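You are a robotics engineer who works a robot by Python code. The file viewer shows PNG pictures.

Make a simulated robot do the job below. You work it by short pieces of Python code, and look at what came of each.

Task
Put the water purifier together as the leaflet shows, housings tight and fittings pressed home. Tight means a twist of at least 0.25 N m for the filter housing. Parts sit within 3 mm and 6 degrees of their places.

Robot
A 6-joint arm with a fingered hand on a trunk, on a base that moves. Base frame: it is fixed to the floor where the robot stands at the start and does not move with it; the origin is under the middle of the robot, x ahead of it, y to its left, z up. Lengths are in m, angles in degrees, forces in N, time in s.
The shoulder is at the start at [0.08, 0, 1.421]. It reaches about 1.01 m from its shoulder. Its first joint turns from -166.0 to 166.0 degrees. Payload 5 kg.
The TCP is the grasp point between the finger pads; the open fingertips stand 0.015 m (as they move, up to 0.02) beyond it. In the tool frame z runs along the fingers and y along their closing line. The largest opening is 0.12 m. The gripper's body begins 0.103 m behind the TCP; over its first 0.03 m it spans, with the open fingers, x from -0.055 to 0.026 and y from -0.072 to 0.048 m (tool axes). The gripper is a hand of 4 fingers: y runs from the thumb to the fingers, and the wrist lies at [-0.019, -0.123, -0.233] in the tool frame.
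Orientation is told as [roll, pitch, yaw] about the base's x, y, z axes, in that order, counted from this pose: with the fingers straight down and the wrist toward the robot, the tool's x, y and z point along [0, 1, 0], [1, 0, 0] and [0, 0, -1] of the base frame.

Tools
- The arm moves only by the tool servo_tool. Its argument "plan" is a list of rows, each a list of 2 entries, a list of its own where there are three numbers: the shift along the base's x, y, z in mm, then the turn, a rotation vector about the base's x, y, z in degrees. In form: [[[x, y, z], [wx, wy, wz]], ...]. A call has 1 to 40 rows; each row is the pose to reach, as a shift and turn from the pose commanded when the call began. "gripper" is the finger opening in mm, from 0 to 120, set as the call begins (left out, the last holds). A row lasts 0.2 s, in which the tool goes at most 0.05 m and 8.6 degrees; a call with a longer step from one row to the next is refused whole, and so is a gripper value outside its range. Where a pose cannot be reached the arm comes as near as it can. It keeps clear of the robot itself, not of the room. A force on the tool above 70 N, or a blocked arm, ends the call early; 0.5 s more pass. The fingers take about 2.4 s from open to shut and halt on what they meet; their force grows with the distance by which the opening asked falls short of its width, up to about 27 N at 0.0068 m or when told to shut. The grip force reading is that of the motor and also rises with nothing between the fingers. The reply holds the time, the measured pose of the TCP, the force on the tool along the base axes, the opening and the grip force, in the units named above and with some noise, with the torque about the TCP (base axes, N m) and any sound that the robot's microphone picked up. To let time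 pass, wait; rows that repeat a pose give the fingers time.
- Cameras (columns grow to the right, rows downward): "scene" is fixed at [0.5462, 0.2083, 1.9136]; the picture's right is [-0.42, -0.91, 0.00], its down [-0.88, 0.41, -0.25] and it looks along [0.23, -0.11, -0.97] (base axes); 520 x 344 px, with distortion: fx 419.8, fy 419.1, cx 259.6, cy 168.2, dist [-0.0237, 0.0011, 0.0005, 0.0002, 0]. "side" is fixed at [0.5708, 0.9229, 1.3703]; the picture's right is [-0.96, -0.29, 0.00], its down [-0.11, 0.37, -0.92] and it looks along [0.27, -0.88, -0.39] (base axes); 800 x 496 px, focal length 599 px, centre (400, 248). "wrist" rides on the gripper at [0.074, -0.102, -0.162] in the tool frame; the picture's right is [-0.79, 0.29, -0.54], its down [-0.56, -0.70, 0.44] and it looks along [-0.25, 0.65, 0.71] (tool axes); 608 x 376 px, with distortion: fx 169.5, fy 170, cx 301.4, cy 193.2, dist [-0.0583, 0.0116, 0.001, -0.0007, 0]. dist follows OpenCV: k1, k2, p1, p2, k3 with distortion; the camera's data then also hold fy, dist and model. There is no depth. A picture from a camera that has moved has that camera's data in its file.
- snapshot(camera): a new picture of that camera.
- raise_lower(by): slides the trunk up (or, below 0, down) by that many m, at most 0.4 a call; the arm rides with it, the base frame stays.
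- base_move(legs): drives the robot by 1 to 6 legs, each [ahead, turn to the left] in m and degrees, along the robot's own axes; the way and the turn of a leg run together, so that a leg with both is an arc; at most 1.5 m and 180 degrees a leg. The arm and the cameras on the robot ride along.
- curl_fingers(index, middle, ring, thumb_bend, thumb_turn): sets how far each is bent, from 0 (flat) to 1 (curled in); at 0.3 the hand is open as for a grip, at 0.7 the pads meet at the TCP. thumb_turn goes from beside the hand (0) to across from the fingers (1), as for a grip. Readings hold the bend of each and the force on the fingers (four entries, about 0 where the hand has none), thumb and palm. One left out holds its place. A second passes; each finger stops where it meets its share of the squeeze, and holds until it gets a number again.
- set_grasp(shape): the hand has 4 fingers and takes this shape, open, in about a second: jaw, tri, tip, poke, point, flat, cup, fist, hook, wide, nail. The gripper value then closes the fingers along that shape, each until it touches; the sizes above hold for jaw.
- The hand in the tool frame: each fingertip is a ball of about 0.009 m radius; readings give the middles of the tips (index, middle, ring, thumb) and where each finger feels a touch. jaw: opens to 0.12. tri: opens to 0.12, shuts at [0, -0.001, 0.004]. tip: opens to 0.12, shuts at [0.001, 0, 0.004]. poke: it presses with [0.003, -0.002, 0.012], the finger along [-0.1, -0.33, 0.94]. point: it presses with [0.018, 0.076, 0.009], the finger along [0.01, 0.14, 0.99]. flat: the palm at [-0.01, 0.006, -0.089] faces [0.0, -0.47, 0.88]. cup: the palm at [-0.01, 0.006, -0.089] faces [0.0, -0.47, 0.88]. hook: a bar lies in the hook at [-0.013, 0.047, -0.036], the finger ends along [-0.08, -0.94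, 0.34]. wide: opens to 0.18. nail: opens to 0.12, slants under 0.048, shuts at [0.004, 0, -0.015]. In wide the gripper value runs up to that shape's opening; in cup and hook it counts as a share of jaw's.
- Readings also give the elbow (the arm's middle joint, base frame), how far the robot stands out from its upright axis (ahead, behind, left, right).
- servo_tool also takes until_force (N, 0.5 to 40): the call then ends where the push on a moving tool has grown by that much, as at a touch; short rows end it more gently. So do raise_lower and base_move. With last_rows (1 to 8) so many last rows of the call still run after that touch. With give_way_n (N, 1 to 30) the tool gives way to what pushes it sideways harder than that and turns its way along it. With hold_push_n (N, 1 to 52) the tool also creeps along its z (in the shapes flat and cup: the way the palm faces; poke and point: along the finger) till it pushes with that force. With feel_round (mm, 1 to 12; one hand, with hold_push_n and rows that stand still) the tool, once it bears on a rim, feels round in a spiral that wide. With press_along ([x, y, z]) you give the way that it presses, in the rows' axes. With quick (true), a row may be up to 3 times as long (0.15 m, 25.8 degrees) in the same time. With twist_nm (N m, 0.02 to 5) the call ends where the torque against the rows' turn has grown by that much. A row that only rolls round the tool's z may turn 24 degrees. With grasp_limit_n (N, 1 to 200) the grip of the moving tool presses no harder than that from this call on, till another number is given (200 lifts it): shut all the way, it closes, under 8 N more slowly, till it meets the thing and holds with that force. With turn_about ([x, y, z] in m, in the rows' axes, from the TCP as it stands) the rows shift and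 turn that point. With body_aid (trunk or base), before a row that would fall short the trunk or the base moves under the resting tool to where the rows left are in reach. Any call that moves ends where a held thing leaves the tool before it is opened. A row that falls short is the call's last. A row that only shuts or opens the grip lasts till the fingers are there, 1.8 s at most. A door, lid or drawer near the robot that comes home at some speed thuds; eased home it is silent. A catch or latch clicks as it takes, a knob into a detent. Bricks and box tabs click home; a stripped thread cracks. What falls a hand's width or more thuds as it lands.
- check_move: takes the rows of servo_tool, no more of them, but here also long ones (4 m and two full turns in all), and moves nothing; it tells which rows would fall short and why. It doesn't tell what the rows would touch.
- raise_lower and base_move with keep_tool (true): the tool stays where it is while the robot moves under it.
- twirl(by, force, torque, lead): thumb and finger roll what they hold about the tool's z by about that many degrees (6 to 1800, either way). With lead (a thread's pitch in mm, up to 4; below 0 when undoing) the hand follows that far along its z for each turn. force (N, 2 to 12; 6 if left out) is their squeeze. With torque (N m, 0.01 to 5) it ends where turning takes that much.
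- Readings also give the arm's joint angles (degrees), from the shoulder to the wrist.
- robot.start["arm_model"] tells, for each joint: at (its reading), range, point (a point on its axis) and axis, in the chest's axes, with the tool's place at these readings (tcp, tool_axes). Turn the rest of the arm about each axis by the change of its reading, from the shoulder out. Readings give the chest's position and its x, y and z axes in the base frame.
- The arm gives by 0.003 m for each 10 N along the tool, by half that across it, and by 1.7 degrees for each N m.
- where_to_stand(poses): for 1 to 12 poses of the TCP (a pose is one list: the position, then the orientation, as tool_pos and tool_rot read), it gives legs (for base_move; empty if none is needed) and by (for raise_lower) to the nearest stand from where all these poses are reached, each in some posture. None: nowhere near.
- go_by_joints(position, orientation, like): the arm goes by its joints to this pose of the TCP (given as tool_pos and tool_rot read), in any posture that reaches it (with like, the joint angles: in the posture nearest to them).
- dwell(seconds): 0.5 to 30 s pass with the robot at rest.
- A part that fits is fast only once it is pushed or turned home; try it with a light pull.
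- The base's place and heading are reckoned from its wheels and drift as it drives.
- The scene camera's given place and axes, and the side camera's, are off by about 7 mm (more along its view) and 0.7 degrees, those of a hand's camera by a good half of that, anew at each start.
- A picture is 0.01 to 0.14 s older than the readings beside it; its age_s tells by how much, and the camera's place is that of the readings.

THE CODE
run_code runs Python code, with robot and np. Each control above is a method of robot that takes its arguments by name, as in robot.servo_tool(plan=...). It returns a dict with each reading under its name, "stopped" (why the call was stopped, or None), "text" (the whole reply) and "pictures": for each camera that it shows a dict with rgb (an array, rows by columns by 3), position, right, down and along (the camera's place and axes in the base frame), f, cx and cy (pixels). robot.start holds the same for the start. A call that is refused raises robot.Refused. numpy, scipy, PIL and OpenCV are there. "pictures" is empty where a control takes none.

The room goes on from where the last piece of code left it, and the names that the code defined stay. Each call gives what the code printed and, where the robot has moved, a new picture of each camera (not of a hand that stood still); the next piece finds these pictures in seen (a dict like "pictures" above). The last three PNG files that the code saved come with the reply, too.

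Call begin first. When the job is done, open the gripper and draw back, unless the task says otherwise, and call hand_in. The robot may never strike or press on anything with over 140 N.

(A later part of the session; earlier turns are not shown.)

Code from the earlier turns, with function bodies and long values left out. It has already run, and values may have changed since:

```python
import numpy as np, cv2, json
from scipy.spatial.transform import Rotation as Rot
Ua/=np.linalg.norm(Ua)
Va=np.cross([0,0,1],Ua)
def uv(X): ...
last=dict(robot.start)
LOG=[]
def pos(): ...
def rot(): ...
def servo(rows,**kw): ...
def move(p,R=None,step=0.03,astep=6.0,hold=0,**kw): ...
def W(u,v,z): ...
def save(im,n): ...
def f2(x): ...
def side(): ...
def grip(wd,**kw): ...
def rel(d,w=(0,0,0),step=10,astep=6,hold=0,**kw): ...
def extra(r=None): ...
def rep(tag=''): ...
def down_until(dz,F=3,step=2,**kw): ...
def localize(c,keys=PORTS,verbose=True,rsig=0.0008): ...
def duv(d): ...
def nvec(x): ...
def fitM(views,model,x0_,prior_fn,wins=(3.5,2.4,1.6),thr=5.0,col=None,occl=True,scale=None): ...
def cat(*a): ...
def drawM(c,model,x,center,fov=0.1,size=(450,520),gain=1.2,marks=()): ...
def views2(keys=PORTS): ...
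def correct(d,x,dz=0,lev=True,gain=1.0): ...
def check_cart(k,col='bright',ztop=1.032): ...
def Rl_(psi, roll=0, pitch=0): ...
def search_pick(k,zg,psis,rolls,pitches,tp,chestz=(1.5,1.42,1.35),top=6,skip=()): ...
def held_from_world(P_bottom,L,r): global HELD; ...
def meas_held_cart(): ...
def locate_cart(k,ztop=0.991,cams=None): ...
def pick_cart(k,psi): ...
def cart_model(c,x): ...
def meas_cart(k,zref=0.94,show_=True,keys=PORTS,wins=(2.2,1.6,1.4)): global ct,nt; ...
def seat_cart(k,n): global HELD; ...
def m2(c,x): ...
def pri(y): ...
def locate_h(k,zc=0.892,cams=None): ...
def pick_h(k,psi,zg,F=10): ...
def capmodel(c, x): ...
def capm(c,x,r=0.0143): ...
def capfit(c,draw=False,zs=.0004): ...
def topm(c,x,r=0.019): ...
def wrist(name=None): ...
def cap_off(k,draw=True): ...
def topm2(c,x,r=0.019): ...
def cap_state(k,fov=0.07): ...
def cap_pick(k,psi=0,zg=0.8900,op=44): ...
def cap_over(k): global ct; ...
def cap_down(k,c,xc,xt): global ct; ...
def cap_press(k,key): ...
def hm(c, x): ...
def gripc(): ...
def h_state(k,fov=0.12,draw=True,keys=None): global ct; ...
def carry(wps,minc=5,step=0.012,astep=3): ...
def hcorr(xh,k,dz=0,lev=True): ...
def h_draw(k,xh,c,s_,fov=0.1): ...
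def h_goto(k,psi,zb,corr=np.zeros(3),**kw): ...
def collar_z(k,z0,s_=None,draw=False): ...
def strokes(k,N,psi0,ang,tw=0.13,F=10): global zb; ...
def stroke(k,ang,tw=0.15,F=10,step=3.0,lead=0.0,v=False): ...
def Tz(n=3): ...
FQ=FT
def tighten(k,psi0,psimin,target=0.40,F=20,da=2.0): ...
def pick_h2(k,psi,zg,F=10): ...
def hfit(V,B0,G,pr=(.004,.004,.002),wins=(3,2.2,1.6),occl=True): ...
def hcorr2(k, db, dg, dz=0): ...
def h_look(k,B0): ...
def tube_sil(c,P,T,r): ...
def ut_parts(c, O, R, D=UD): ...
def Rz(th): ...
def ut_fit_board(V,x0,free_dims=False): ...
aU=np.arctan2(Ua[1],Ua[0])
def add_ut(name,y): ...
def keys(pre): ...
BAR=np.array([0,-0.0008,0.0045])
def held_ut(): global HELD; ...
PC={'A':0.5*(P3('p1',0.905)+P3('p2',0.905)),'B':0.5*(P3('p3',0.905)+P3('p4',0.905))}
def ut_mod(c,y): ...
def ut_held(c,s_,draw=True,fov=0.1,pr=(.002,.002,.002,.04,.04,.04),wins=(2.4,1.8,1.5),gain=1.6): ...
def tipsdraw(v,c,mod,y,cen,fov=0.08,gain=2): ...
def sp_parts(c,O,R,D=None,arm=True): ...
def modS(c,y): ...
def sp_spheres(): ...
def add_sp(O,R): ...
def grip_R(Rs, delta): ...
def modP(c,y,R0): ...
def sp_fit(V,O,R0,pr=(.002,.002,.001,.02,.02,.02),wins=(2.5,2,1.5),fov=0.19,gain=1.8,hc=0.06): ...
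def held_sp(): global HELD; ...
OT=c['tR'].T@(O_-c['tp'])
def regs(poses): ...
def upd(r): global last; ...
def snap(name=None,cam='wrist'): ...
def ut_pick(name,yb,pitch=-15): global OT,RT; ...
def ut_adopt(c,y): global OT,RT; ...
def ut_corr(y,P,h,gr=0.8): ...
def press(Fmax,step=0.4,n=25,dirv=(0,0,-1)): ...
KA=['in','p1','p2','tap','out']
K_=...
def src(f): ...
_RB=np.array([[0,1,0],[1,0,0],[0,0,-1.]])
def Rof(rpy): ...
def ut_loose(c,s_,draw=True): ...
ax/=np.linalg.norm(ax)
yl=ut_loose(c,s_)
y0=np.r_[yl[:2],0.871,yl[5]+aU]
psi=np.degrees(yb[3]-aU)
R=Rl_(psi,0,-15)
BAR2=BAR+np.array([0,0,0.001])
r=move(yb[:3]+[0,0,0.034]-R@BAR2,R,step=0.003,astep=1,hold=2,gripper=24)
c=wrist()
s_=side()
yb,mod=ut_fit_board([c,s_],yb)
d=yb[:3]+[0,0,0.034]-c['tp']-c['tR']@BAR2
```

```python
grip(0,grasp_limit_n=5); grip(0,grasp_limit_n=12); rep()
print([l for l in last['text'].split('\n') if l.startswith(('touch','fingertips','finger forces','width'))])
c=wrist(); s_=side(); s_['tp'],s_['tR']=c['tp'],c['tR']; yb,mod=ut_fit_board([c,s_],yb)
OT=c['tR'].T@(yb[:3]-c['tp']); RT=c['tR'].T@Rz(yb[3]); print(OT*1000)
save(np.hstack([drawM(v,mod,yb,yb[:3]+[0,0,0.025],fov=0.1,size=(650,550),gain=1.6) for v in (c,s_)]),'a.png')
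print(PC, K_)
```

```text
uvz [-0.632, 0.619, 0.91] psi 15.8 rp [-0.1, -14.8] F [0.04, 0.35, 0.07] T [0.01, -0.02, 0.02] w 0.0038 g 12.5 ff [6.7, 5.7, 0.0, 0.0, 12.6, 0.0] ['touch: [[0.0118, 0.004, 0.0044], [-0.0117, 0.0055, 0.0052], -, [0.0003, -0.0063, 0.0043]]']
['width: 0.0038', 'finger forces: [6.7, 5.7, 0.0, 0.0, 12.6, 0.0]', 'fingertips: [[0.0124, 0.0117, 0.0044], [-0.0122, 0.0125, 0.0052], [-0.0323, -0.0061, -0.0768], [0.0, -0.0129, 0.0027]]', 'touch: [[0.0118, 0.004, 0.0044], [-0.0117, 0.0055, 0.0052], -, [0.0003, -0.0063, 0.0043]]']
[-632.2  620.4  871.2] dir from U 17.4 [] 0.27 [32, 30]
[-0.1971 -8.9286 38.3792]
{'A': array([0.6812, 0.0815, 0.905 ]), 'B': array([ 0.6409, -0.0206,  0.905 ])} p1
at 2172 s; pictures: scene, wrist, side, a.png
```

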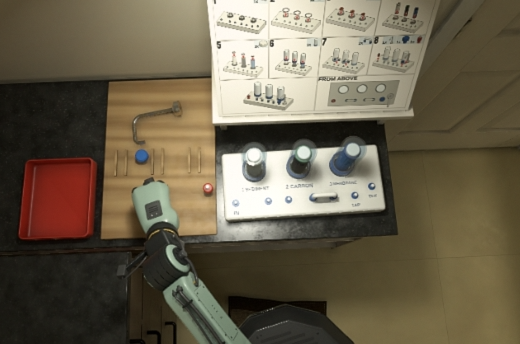

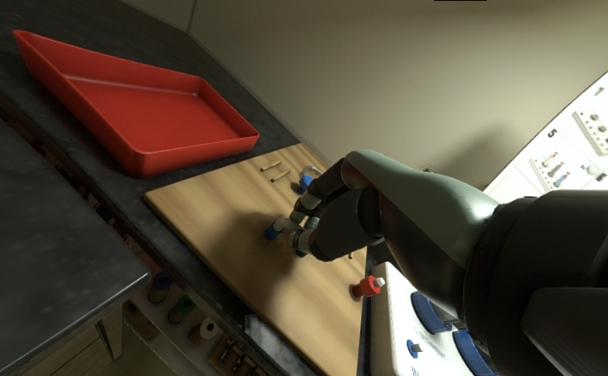

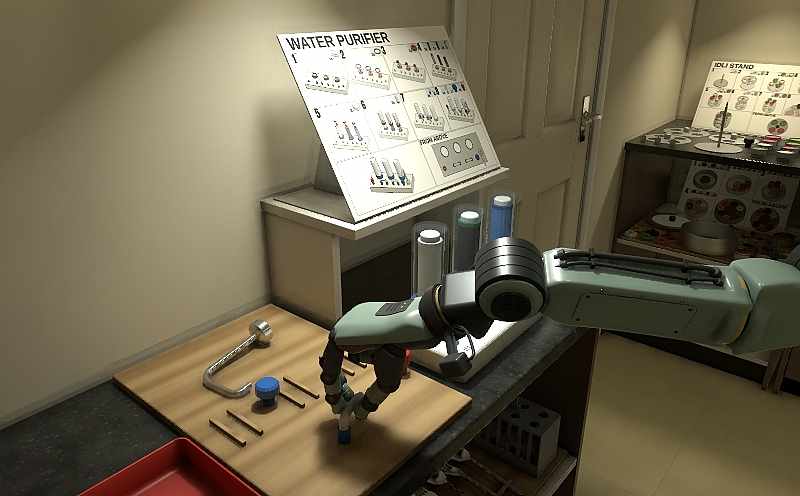

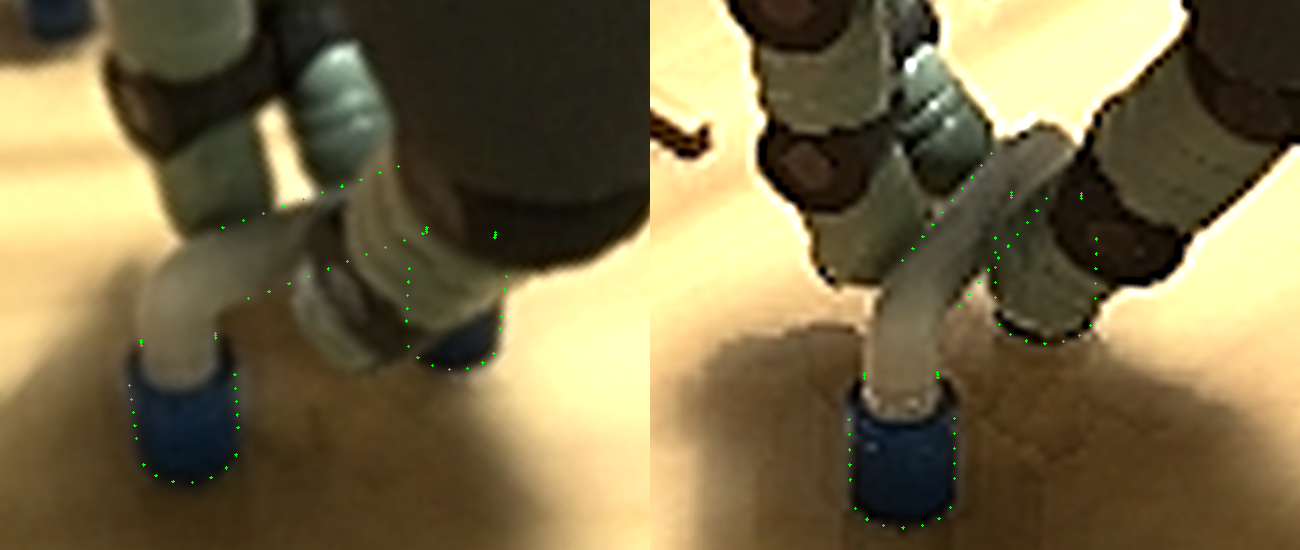

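```python
held_ut()
r=rel([0,0,30],step=5); print(r['stopped'],r['width'],r['finger forces'])
Rw=Rz(aU)@RT.T
PA=PC['A']; ph=PA+[0,0,0.028]-Rw@OT
print(uv(ph),Rot.from_matrix(Rw@_RB.T).as_euler('xyz',degrees=True))
carry([(W(-0.62,0.60,1.0),rot()),(W(-0.5,0.585,1.01),Rw),(W(-0.33,0.585,1.01),Rw),(ph+[0,0,0.02],Rw),(ph,Rw)],step=0.012)
upd(robot.dwell(seconds=0.5))
c=wrist(); s_=side(); s_['tp'],s_['tR']=c['tp'],c['tR']
y=ut_held(c,s_)
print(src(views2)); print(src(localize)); print(KA)
```

```text
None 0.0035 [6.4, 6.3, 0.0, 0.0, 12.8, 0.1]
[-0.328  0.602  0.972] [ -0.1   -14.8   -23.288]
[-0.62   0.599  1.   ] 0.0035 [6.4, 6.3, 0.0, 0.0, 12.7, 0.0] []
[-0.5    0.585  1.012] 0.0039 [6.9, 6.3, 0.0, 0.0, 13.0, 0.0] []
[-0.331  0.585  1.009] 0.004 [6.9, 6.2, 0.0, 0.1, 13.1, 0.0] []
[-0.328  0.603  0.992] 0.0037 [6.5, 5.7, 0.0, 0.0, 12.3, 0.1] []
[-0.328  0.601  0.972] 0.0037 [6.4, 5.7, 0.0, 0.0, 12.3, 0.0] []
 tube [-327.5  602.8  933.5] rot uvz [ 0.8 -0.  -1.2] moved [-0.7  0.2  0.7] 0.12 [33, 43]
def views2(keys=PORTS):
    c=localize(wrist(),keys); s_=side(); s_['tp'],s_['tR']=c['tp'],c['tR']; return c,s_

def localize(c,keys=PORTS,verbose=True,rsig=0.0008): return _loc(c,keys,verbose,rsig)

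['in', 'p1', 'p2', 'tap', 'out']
at 2184 s; pictures: scene, wrist, side, a.png
```

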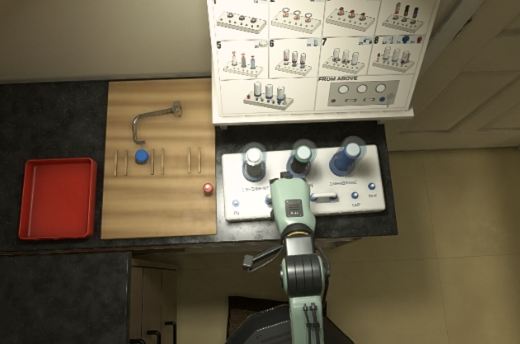

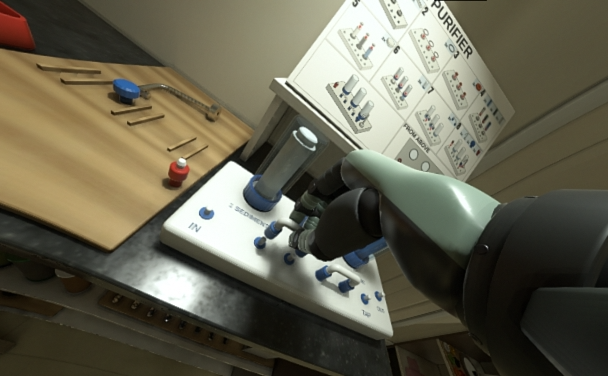

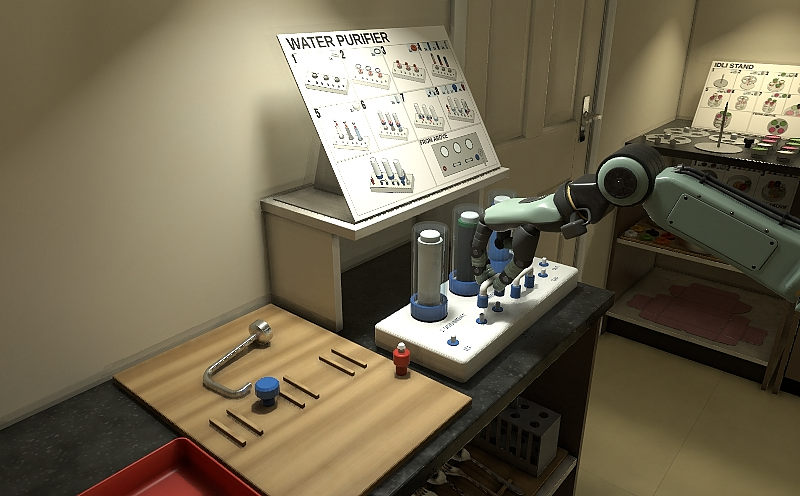

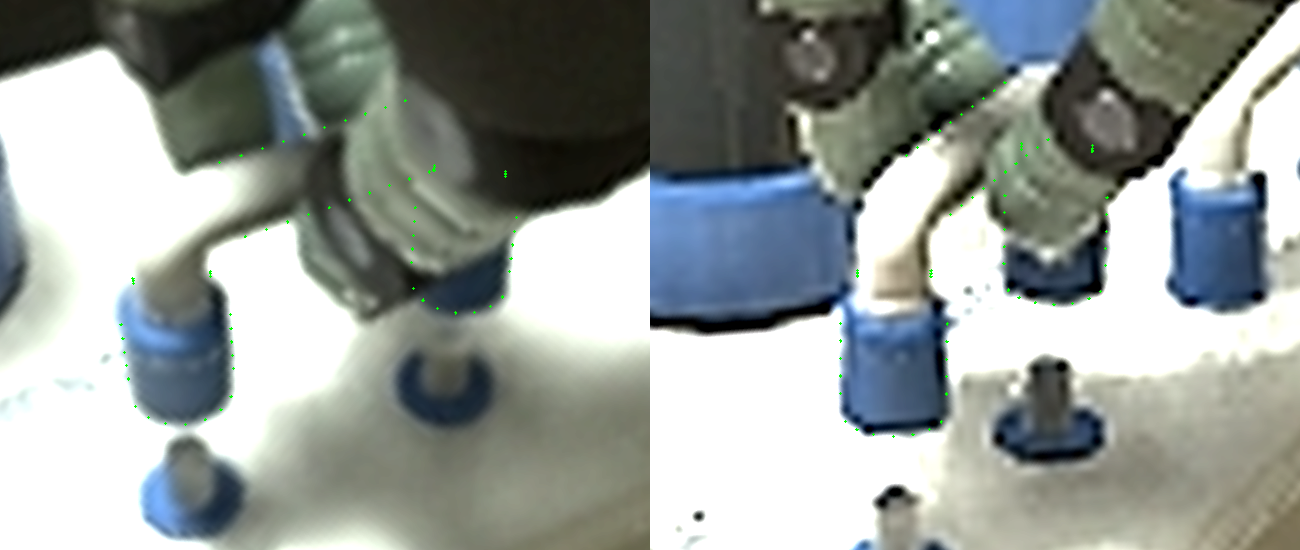

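```python
c,s_=views2(KA); y=ut_held(c,s_,draw=False); ut_adopt(c,y)
r=ut_corr(y,PA,0.0155); print(r['stopped'])
c,s_=views2(KA); y=ut_held(c,s_); print('err',duv(y[:3]-PA))
```

```text
loc [-0.64 -0.41  0.04] [-0.01  0.   -0.03] ['in', 'p1', 'p2', 'tap', 'out'] 0.19
 tube [-326.5  603.1  932.9] rot uvz [ 0.3 -0.1 -1.3] moved [-0.3  1.  -0. ] 0.13 [30, 40]
None
  loc [-0.41 -1.06  0.62] [-0.04  0.01 -0.07] ['in', 'p1', 'p2', 'tap', 'out'] 0.16
 tube [-326.7  602.2  919.8] rot uvz [-0.4  0.3  0.1] moved [ 0.4 -0.8 -0.3] 0.12 [31, 41]
err [ 0.5 -0.8 14.8]
at 2186 s; pictures: scene, wrist, side, a.png
```

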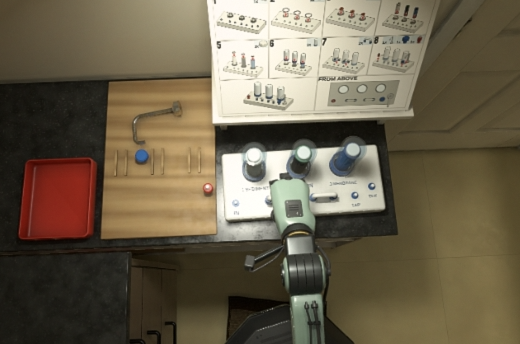

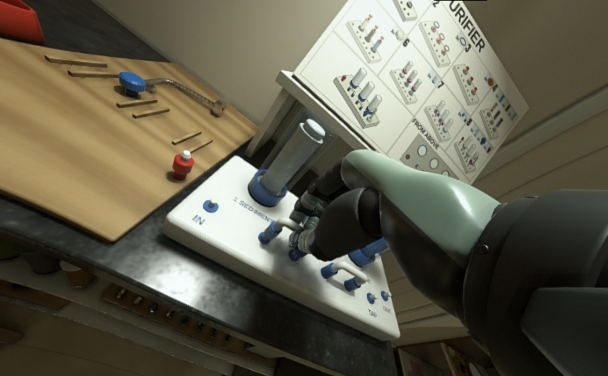

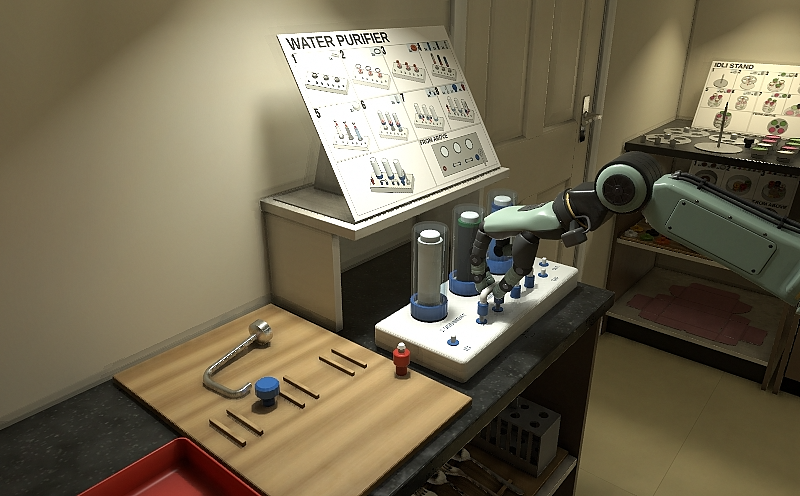

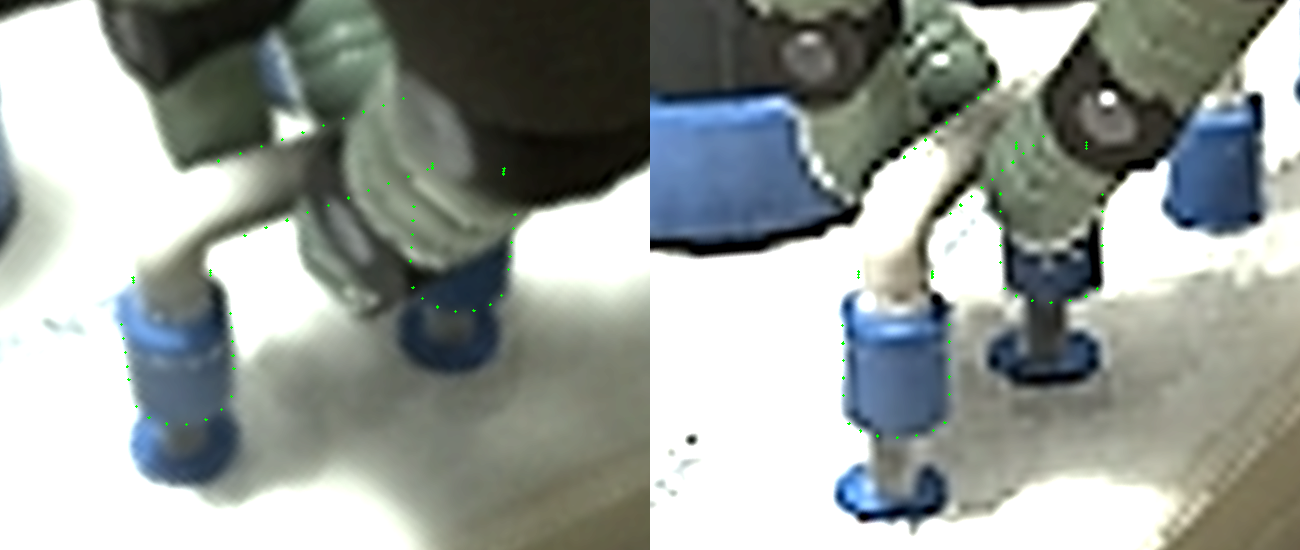

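```python
for it in range(3):
    e=duv(y[:3]-PA)
    if np.hypot(e[0],e[1])<0.5: break
    rel(-(e[0]*Ua+e[1]*Va)*0.75,step=0.4,hold=3)
    c,s_=views2(KA); y=ut_held(c,s_); print('err',duv(y[:3]-PA))
z_a=pos()[2]; h_a=y[2]-0.905
r=down_until(h_a*1000-1.0,F=2.5,step=0.7); print(r['stopped'],r['ft_force'],'height now',(h_a+pos()[2]-z_a)*1000)
c,s_=views2(['in','tap','out']); OTs=OT.copy(); y=ut_held(c,s_); print('err',duv(y[:3]-PA)); FQ()
```

```text
loc [-0.48 -0.58  1.83] [-0.1   0.01 -0.04] ['in', 'p1', 'p2', 'tap', 'out'] 0.19
 tube [-326.8  602.3  919.9] rot uvz [-1.7  0.4  1.2] moved [ 0.2 -1.5 -0.2] 0.15 [32, 39]
err [ 0.4 -0.7 14.9]
  loc [ 0.53 -1.05  0.39] [-0.01  0.   -0.04] ['in', 'p1', 'p2', 'tap', 'out'] 0.17
 tube [-327.8  602.7  919.8] rot uvz [-1.9  0.   1. ] moved [ 0.6 -1.5  0.1] 0.12 [31, 41]
err [-0.5 -0.3 14.8]
  loc [-0.22 -0.92  0.42] [-0.03  0.01 -0.05] ['in', 'p1', 'p2', 'tap', 'out'] 0.21
 tube [-326.8  602.4  919.8] rot uvz [-1.8  0.3  1.4] moved [ 0.3 -1.6  0. ] 0.13 [31, 40]
err [ 0.4 -0.6 14.8]
None [0.7, 0.2, 0.8] height now 2.955386353036271
  loc [-0.19 -0.23  0.53] [-0.01  0.   -0.01] ['in', 'tap', 'out'] 0.19
 tube [-327.2  602.2  904.7] rot uvz [-4.9  1.2  0.6] moved [ 0.1 -2.5 -2.5] 0.26 [32, 42]
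err [ 0.1 -0.8 -0.3]
F uvz [ 0.23 -0.41  0.16] T [-0.01  0.04  0.  ] pos [25.8 -1.  41.4] psi -0.4 [-0.1, -14.4] ff [6.3, 5.2, 0.0, 0.1, 11.7] []
at 2194 s; pictures: scene, wrist, side, a.png
```

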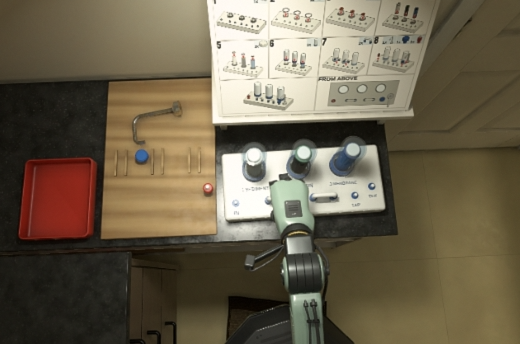

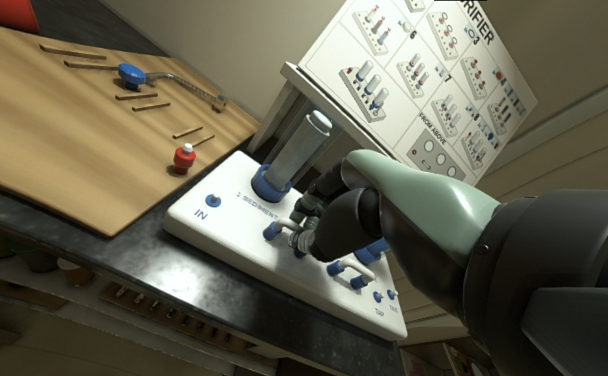

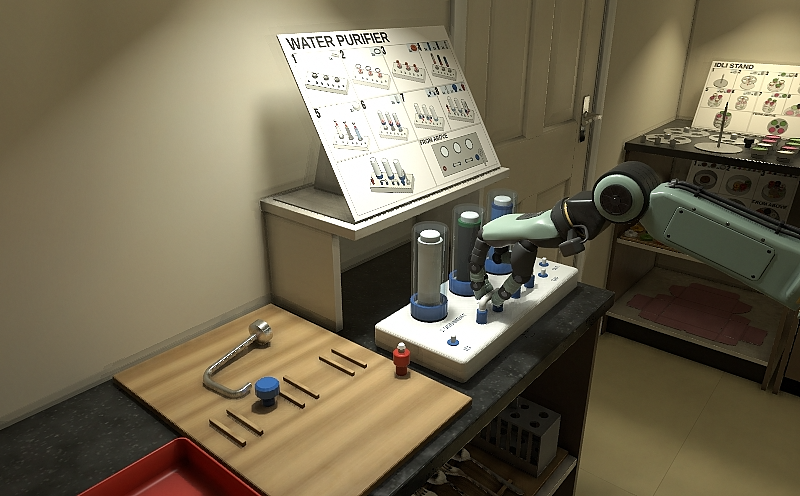

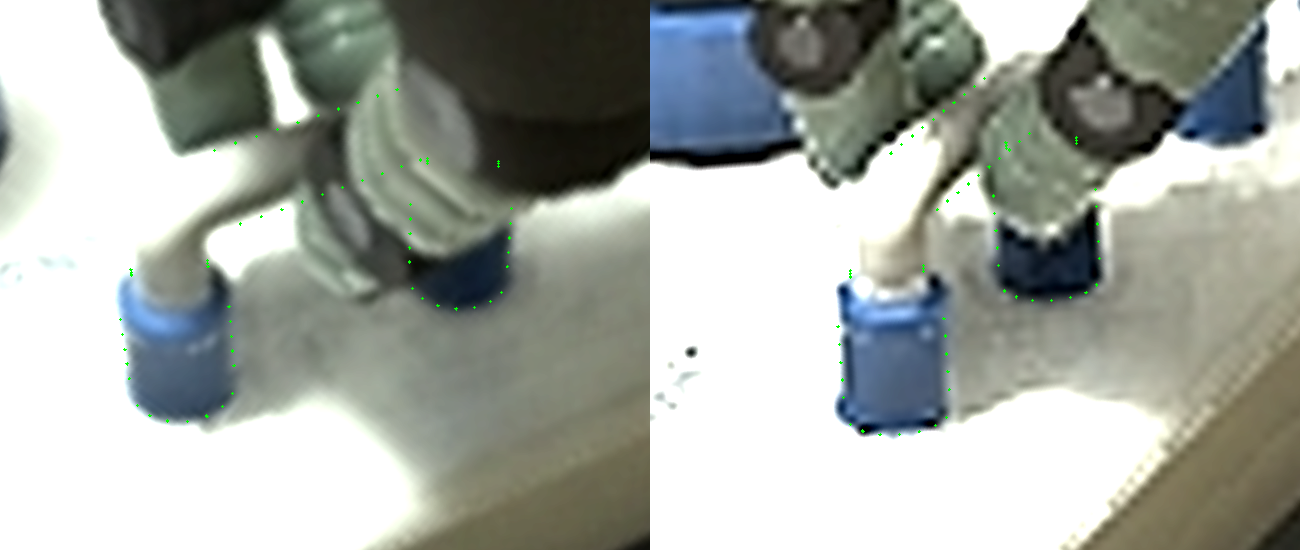

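```python
def touchz(r=None):
    r=last if r is None else r
    l=[x for x in r['text'].split('\n') if x.startswith('touch')][0]
    import re
    return [round(float(m.split(',')[2])*1000,1) for m in re.findall(r'\[([-\d., e]+)\]',l)]
def press2(Fmax,step=0.4,n=40,dirv=(0,0,-1),zmax=4.5,slip=2.5):
    z0=pos()[2]; log=[]; dv=np.array(dirv,float); t0=np.mean(touchz()); why='n'
    for i in range(n):
        r=servo([[(dv*step).tolist(),[0,0,0]]]*3); F=np.array(r['mean force']); ex=[l for l in extra(r) if not l.startswith('touch')]
        tz=touchz(); log.append((round(step*(i+1),1),round(float(pos()[2]-z0)*1000,1),round(float(F[2]),1),round(float(np.mean(tz)),1) if tz else None))
        if ex: print(i,ex)
        if abs(F[2])>Fmax or r['stopped']: why='force'; break
        if abs(pos()[2]-z0)*1000>zmax: why='z'; break
        if not tz or abs(np.mean(tz)-t0)>slip: why='slip'; break
    print(why,log); FQ(); return step*(i+1)
grip(0,grasp_limit_n=24); rep()
cm=press2(18)
c,s_=views2(['in','tap','out']); y=ut_held(c,s_); print('err',duv(y[:3]-PA))
```

```text
uvz [-0.327, 0.602, 0.946] psi -0.4 rp [-0.1, -14.4] F [0.07, 0.37, 0.38] T [0.03, -0.01, 0.0] w 0.0048 g 24.0 ff [12.9, 10.2, 0.0, 0.1, 23.2, 0.0] ['touch: [[0.012, 0.0055, 0.0048], [-0.0117, 0.0047, 0.0046], -, [0.0014, -0.0056, 0.0038]]', 'heard: snap']
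force [(0.4, -0.2, 2.1, 4.0), (0.8, -0.2, 2.6, 4.0), (1.2, -0.2, 2.3, 3.7), (1.6, -0.2, 2.4, 4.1), (2.0, 0.1, 4.2, 4.1), (2.4, 0.1, 4.4, 4.3), (2.8, 0.0, 4.0, 4.0), (3.2, -0.1, 5.5, 3.7), (3.6, 0.0, 5.9, 3.8), (4.0, -0.1, 7.2, 4.2), (4.4, -0.1, 7.2, 3.9), (4.8, -0.1, 7.6, 4.1), (5.2, -0.1, 7.3, 4.2), (5.6, -0.3, 8.7, 3.8), (6.0, -0.3, 9.1, 3.6), (6.4, -0.4, 11.1, 3.6), (6.8, -0.4, 10.6, 3.8), (7.2, -0.6, 12.7, 3.5), (7.6, -0.6, 12.2, 3.5), (8.0, -0.6, 11.9, 3.9), (8.4, -0.8, 14.0, 3.5), (8.8, -0.8, 13.8, 3.7), (9.2, -0.8, 14.2, 3.7), (9.6, -0.8, 13.9, 3.8), (10.0, -0.8, 14.3, 3.7), (10.4, -2.6, 16.2, 2.9), (10.8, -2.6, 15.7, 3.1), (11.2, -2.8, 16.9, 2.9), (11.6, -2.8, 17.4, 2.9), (12.0, -2.8, 17.1, 2.8), (12.4, -3.1, 18.3, 3.2)]
F uvz [-1.73 -1.66 17.72] T [-0.01 -0.03  0.01] pos [25.   0.2 39. ] psi -0.6 [-0.1, -15.0] ff [12.9, 13.5, 0.0, 0.0, 24.2] []
  loc [-0.79 -1.26  0.36] [-0.01  0.   -0.01] ['in', 'tap', 'out'] 0.18
 tube [-327.4  602.2  904.9] rot uvz [-4.1  0.8  0.4] moved [-0.6 -2.1  0.4] 0.15 [32, 39]
err [-0.2 -0.8 -0.1]
at 2218 s; pictures: scene, wrist, side, a.png
```

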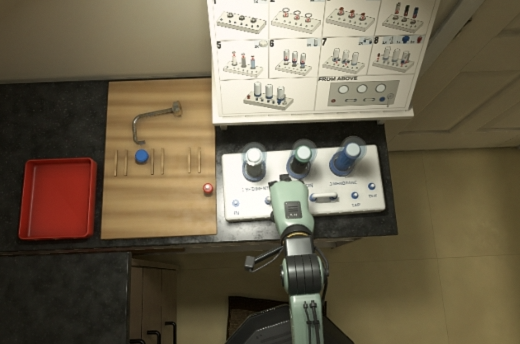

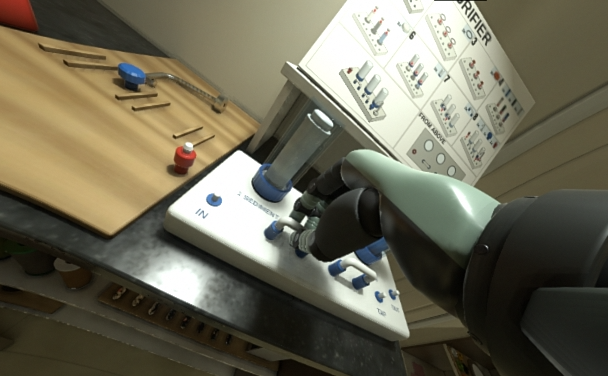

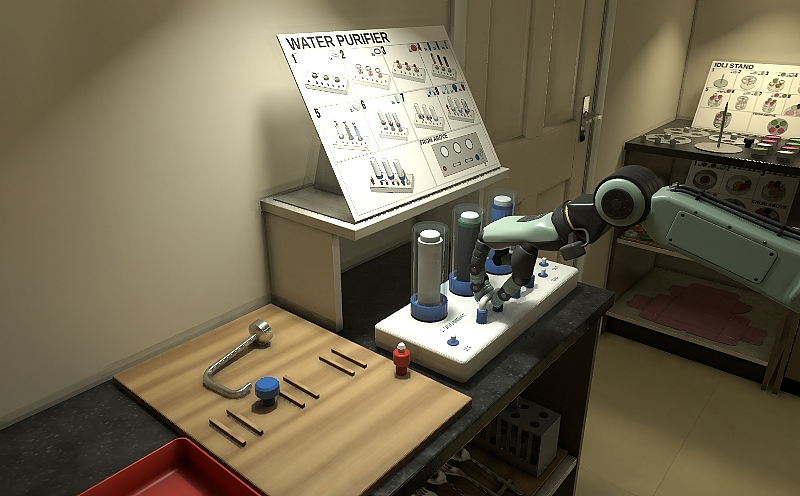

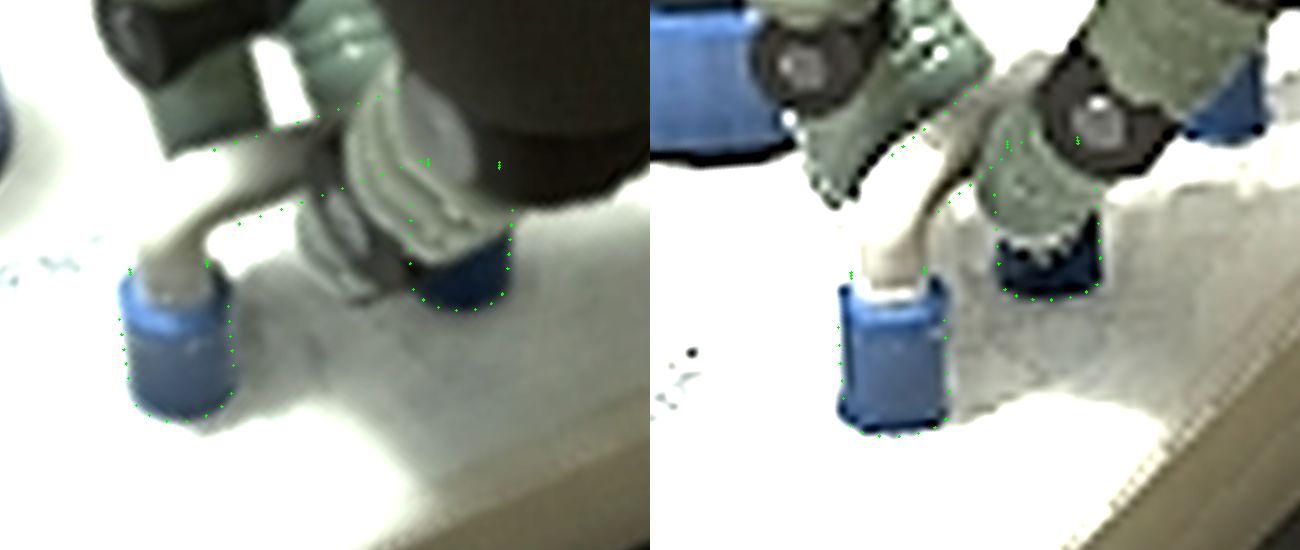

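```python
for i,l in enumerate(LOG):
    t=[x for x in l.get('text','').split('\n') if 'heard' in x]
    if t: print(i,l.get('clock'),t,uv(l['tool_pos']),l.get('ft_force'),l.get('width'))
r=rel([0,0,cm-2.5],step=1,hold=2); FQ()
cu=press2(5,step=0.5,n=14,dirv=(0,0,1),zmax=3.5)
```

```text
282 438.6 ['heard: thud'] [-0.366  0.632  1.007] [0.5, 0.1, -0.7] 0.0192
1185 2014.7 ['heard: snap'] [-0.219  0.603  0.947] [-0.6, -3.1, 1.3] 0.0045
1268 2107.1 ['heard: snap'] [-0.326  0.604  0.942] [1.0, -1.4, 1.3] 0.0052
1296 2129.7 ['heard: pop'] [-0.325  0.604  0.941] [0.1, 0.3, 0.3] 0.0
1343 2194.8 ['heard: snap'] [-0.327  0.602  0.946] [0.6, 1.2, -0.5] 0.0048
F uvz [ 0.13 -0.2  -0.05] T [ 0.01 -0.02 -0.05] pos [25.7 -0.6 37.7] psi -0.5 [-0.1, -14.3] ff [0.8, 0.0, 0.0, 0.0, 0.0] []
z [(0.5, 1.1, -0.1, -14.0), (1.0, 1.1, 0.2, -13.9), (1.5, 1.5, -0.9, -14.0), (2.0, 2.8, 0.0, -13.7), (2.5, 2.7, 0.1, -14.4), (3.0, 3.3, -0.2, -14.2), (3.5, 3.2, 0.0, -14.7), (4.0, 4.9, 0.2, -13.8)]
F uvz [ 0.03  0.36 -0.26] T [-0.03 -0.   -0.02] pos [25.1  0.9 42.6] psi -0.5 [-0.1, -14.3] ff [1.4, 0.0, 0.1, 0.0, 0.0] []
at 2227 s; pictures: scene, wrist, side
```

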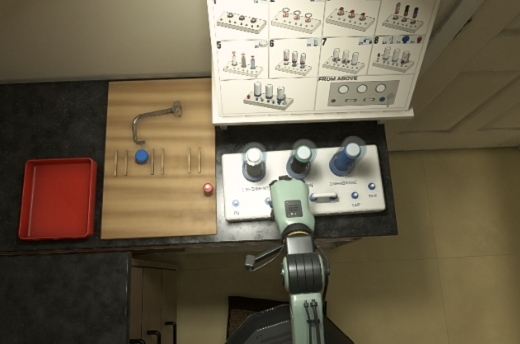

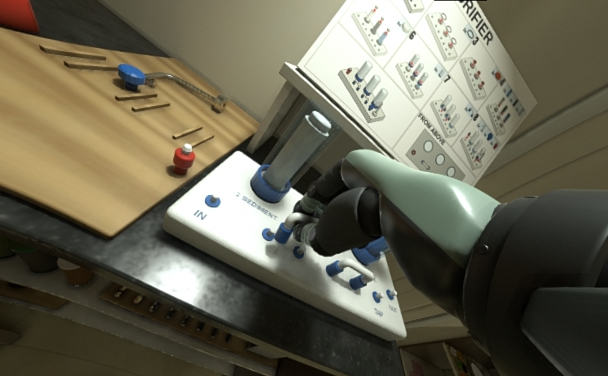

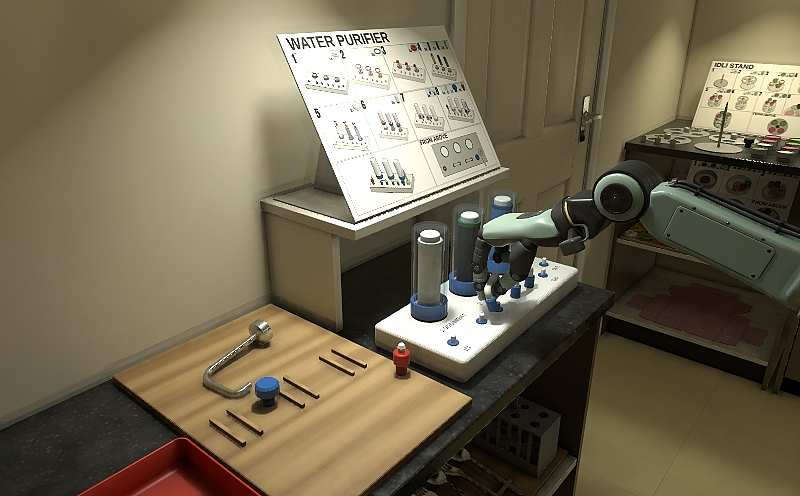

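```python
for i,l in list(enumerate(LOG))[-14:]:
    t=[x for x in l.get('text','').split('\n') if 'heard' in x]
    if t: print(i,l.get('clock'),t,uv(l['tool_pos']),l.get('ft_force'),l.get('width'))
OT=np.array([-9.7,-11.9,8.6])/1000; RT=np.array([[-0.9017,0.3361,0.2719],[0.4301,0.7603,0.4867],[-0.0432,0.5558,-0.8302]]); RT=Rot.from_matrix(RT).as_matrix()
c=wrist(); s_=side(); s_['tp'],s_['tR']=c['tp'],c['tR']
yl=ut_loose(c,s_); print(last['text'])
```

```text
1376 2220.0 ['heard: pop'] [-0.326  0.602  0.943] [0.6, -0.3, 0.4] 0.0007
tube [-320.5  594.4  931.6] up [-0.173  0.331  0.928] along [0.956 0.285 0.077] moved [-2.6  1.  -4.3] 0.16 [30, 30]
clock: 2227.2
tool_pos: [0.6802, 0.0816, 0.9476]
tool_rot: [-0.1, -14.3, -22.2]
ft_force: [-0.3, 0.2, 0.3]
mean force: [0.32, -0.16, -0.26]
torque: [0.01, 0.03, -0.02]
width: 0.0
grip_force: 24.3
shape: tri
bend: [0.71, 0.71, 1.0, 0.73, 1.0]
finger forces: [1.4, 0.0, 0.1, 0.0, 0.0, 0.1]
fingertips: [[0.0111, 0.0065, 0.0046], [-0.0117, 0.0053, 0.0033], [-0.0333, -0.0051, -0.0775], [0.0007, -0.0018, 0.0008]]
touch: [[0.0096, 0.0086, -0.0141], -, -, -]
joint angles: [12.4, -5.2, 0.0, 110.5, -1.1, -53.9, 1.2]
elbow: [0.1906, 0.2534, 1.0893]
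trunk travel left (down, up): [-0.778, 0.062]
robot x, y, heading: [0.1121, 0.2635, -8.3]
stands out: [0.633, 0.296, 0.338, 0.338]
chest position: [0.1116, 0.2656, 1.5]
chest axes: [[0.9884, -0.1521, 0.0], [0.1521, 0.9884, 0.0], [0.0, 0.0, 1.0]]
at 2227 s; pictures: a.png
```

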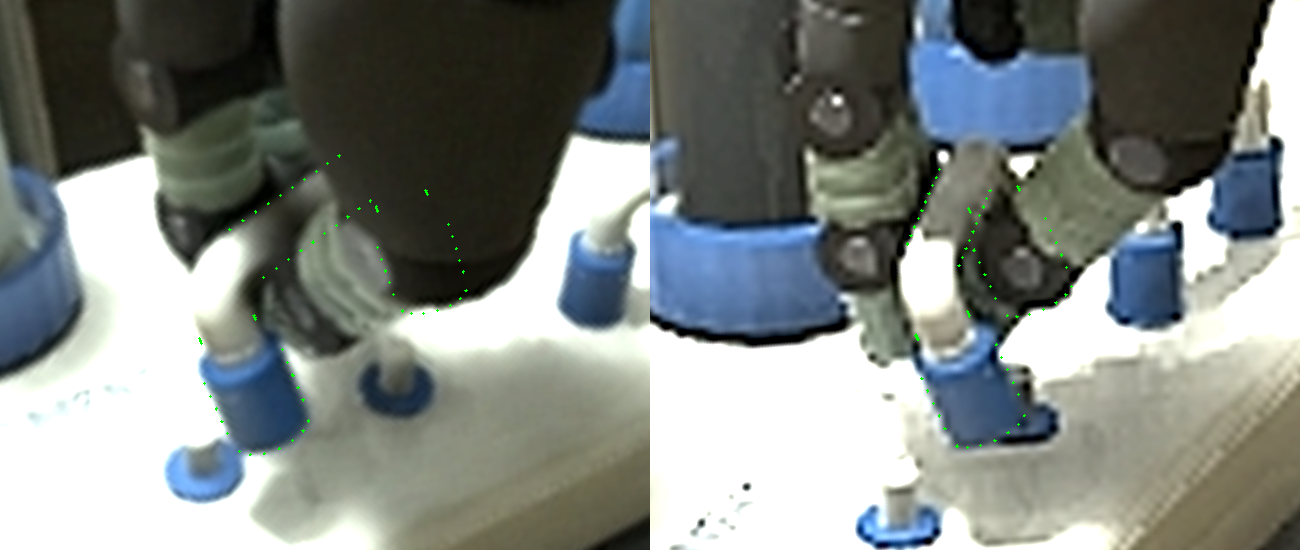

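```python
ut_adopt(c,yl); held_ut()
r=rel(np.array([0,0,30])-Va*8,step=3)
Rn=rot()
carry([(W(-0.36,0.585,1.0),Rn),(W(-0.55,0.585,1.0),Rn),(W(-0.635,0.625,0.96),Rn)],step=0.008)
c=wrist(); s_=side(); s_['tp'],s_['tR']=c['tp'],c['tR']
yl=ut_loose(c,s_); ut_adopt(c,yl); held_ut()
Rt=c['tR']@RT; up=Rt[:,2]; ax=np.cross(up,[0,0,1]); ang=np.arcsin(np.linalg.norm(ax)); ax/=np.linalg.norm(ax); print(np.degrees(ang),uv(ax))
R=Rot.from_rotvec(ax*min(ang*0.6,np.radians(14))).as_matrix()@rot()
carry([(W(-0.635,0.63,0.935),R),(W(-0.635,0.63,0.904),R)],step=0.006,astep=2)
c=wrist(); s_=side(); s_['tp'],s_['tR']=c['tp'],c['tR']
yl=ut_loose(c,s_); ut_adopt(c,yl); print(OT*1000,last['tool_rot'])
```

```text
[-0.361  0.584  1.001] 0.0 [1.4, 0.1, 0.0, 0.0, 0.0, 0.0] []
[-0.549  0.587  0.999] 0.0 [1.4, 0.1, 0.1, 0.0, 0.0, 0.0] []
[-0.634  0.625  0.961] 0.0 [1.3, 0.0, 0.0, 0.0, 0.0, 0.0] []
tube [-628.4  615.8  944.9] up [-0.141  0.359  0.923] along [0.96  0.277 0.039] moved [-0.8 -0.4 -0.4] 0.18 [29, 28]
22.660684295061934 [0.931 0.366 0.   ]
[-0.635  0.629  0.935] 0.0 [1.4, 0.0, 0.0, 0.0, 0.1, 0.0] []
[-0.634  0.63   0.905] 0.0 [1.5, 0.0, 0.0, 0.0, 0.0, 0.0] []
tube [-628.8  626.3  886.4] up [-0.096  0.084  0.992] along [0.96  0.272 0.07 ] moved [ 0.8  2.8 -0. ] 0.2 [30, 33]
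[ -7.0815 -10.0354  14.4681] [5.8, -26.9, -24.5]
at 2243 s; pictures: scene, wrist, side, a.png
```

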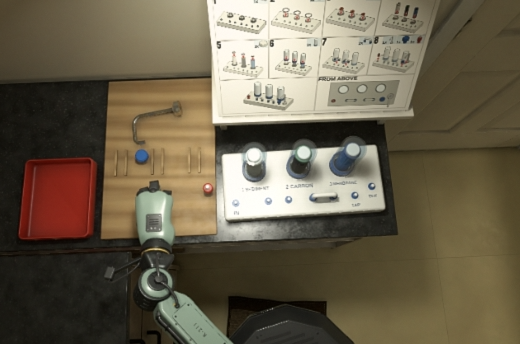

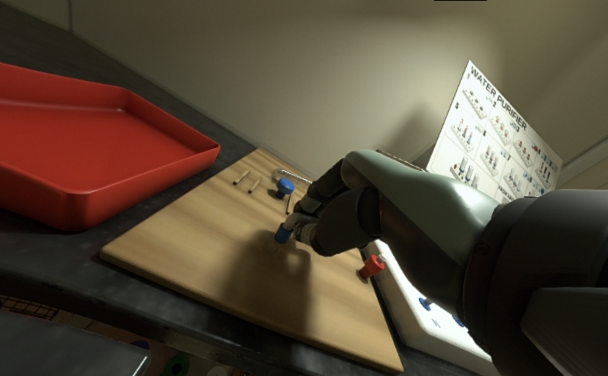

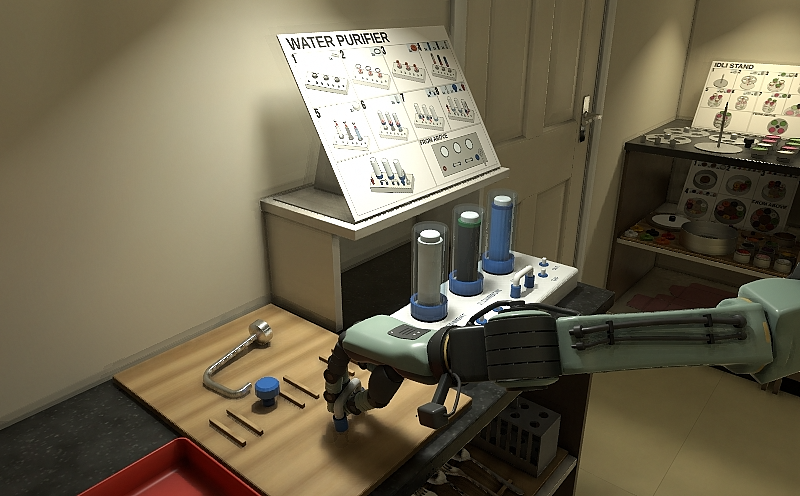

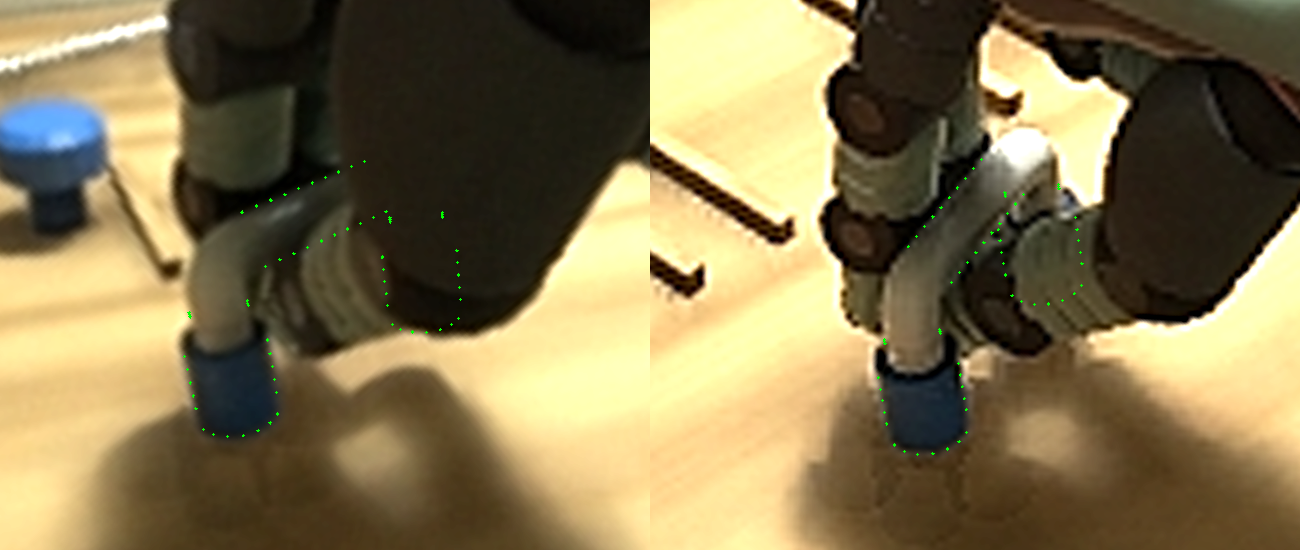

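```python
r=down_until(13.5,F=1.5,step=1); print(r['stopped'],uv(pos()),r['ft_force'])
for wd in (4,8):
    ta=(rot()@OT+[0,0,0.02]).tolist()
    wv=np.array([0,0,4.0])-ax*3.0
    r=rel([0,0,1.5],wv,astep=1.5,gripper=wd,turn_about=ta,hold=2); print(wd,r['stopped'],r['width'],r['finger forces'],r['ft_force'],r['tool_rot'],uv(pos()))
for wd in (12,17,23,28):
    wv=np.array([0,0,1.5])-ax*1.7
    r=rel((-Va*1.2+Ua*1.2+np.array([0,0,0.8])),wv,astep=1.2,gripper=wd,hold=2); print(wd,r['stopped'],r['width'],r['finger forces'],r['ft_force'],r['tool_rot'],uv(pos()))
c=wrist(); s_=side(); s_['tp'],s_['tR']=c['tp'],c['tR']
yb,mod=ut_fit_board([c,s_],np.r_[yl[:2],0.871,yl[5]+aU]); yb,mod=ut_fit_board([c,s_],yb)
print(duv(yb[:3]+[0,0,0.034]-c['tp']-c['tR']@BAR))
save(np.hstack([drawM(v,mod,yb,yb[:3]+[0,0,0.02],fov=0.13,size=(650,550),gain=1.6) for v in (c,s_)]),'a.png')
```

```text
None [-0.634  0.629  0.888] [0.4, 0.3, 0.2]
4 None 0.0035 [0.0, 0.0, 0.0, 0.0, 0.4, 0.1] [-0.3, 0.0, 0.7] [4.7, -24.2, -19.9] [-0.636  0.629  0.892]
8 None 0.0091 [0.0, 0.0, 0.0, 0.1, 0.0, 0.0] [0.3, -0.9, -0.7] [3.6, -21.2, -15.5] [-0.634  0.628  0.892]
12 None 0.0122 [0.1, 0.0, 0.1, 0.0, 0.0, 0.1] [0.2, -0.2, 0.5] [3.4, -19.6, -13.8] [-0.633  0.629  0.895]
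17 None 0.016 [0.0, 0.0, 0.0, 0.0, 0.0, 0.1] [0.3, 0.9, 0.2] [2.8, -18.0, -12.2] [-0.632  0.627  0.895]
23 None 0.022 [0.1, 0.0, 0.0, 0.0, 0.1, 0.0] [0.4, -0.4, -0.1] [2.5, -16.5, -10.2] [-0.632  0.625  0.896]
28 None 0.0273 [0.1, 0.1, 0.0, 0.0, 0.0, 0.0] [-0.6, 0.2, -0.5] [2.5, -14.7, -8.9] [-0.631  0.624  0.896]
[-632.9  624.8  871.8] dir from U 12.2 [] 0.2 [41, 57]
[-632.9  624.9  871.8] dir from U 12.4 [] 0.26 [44, 56]
[-1.4  0.7 14. ]
at 2253 s; pictures: scene, wrist, side, a.png
```

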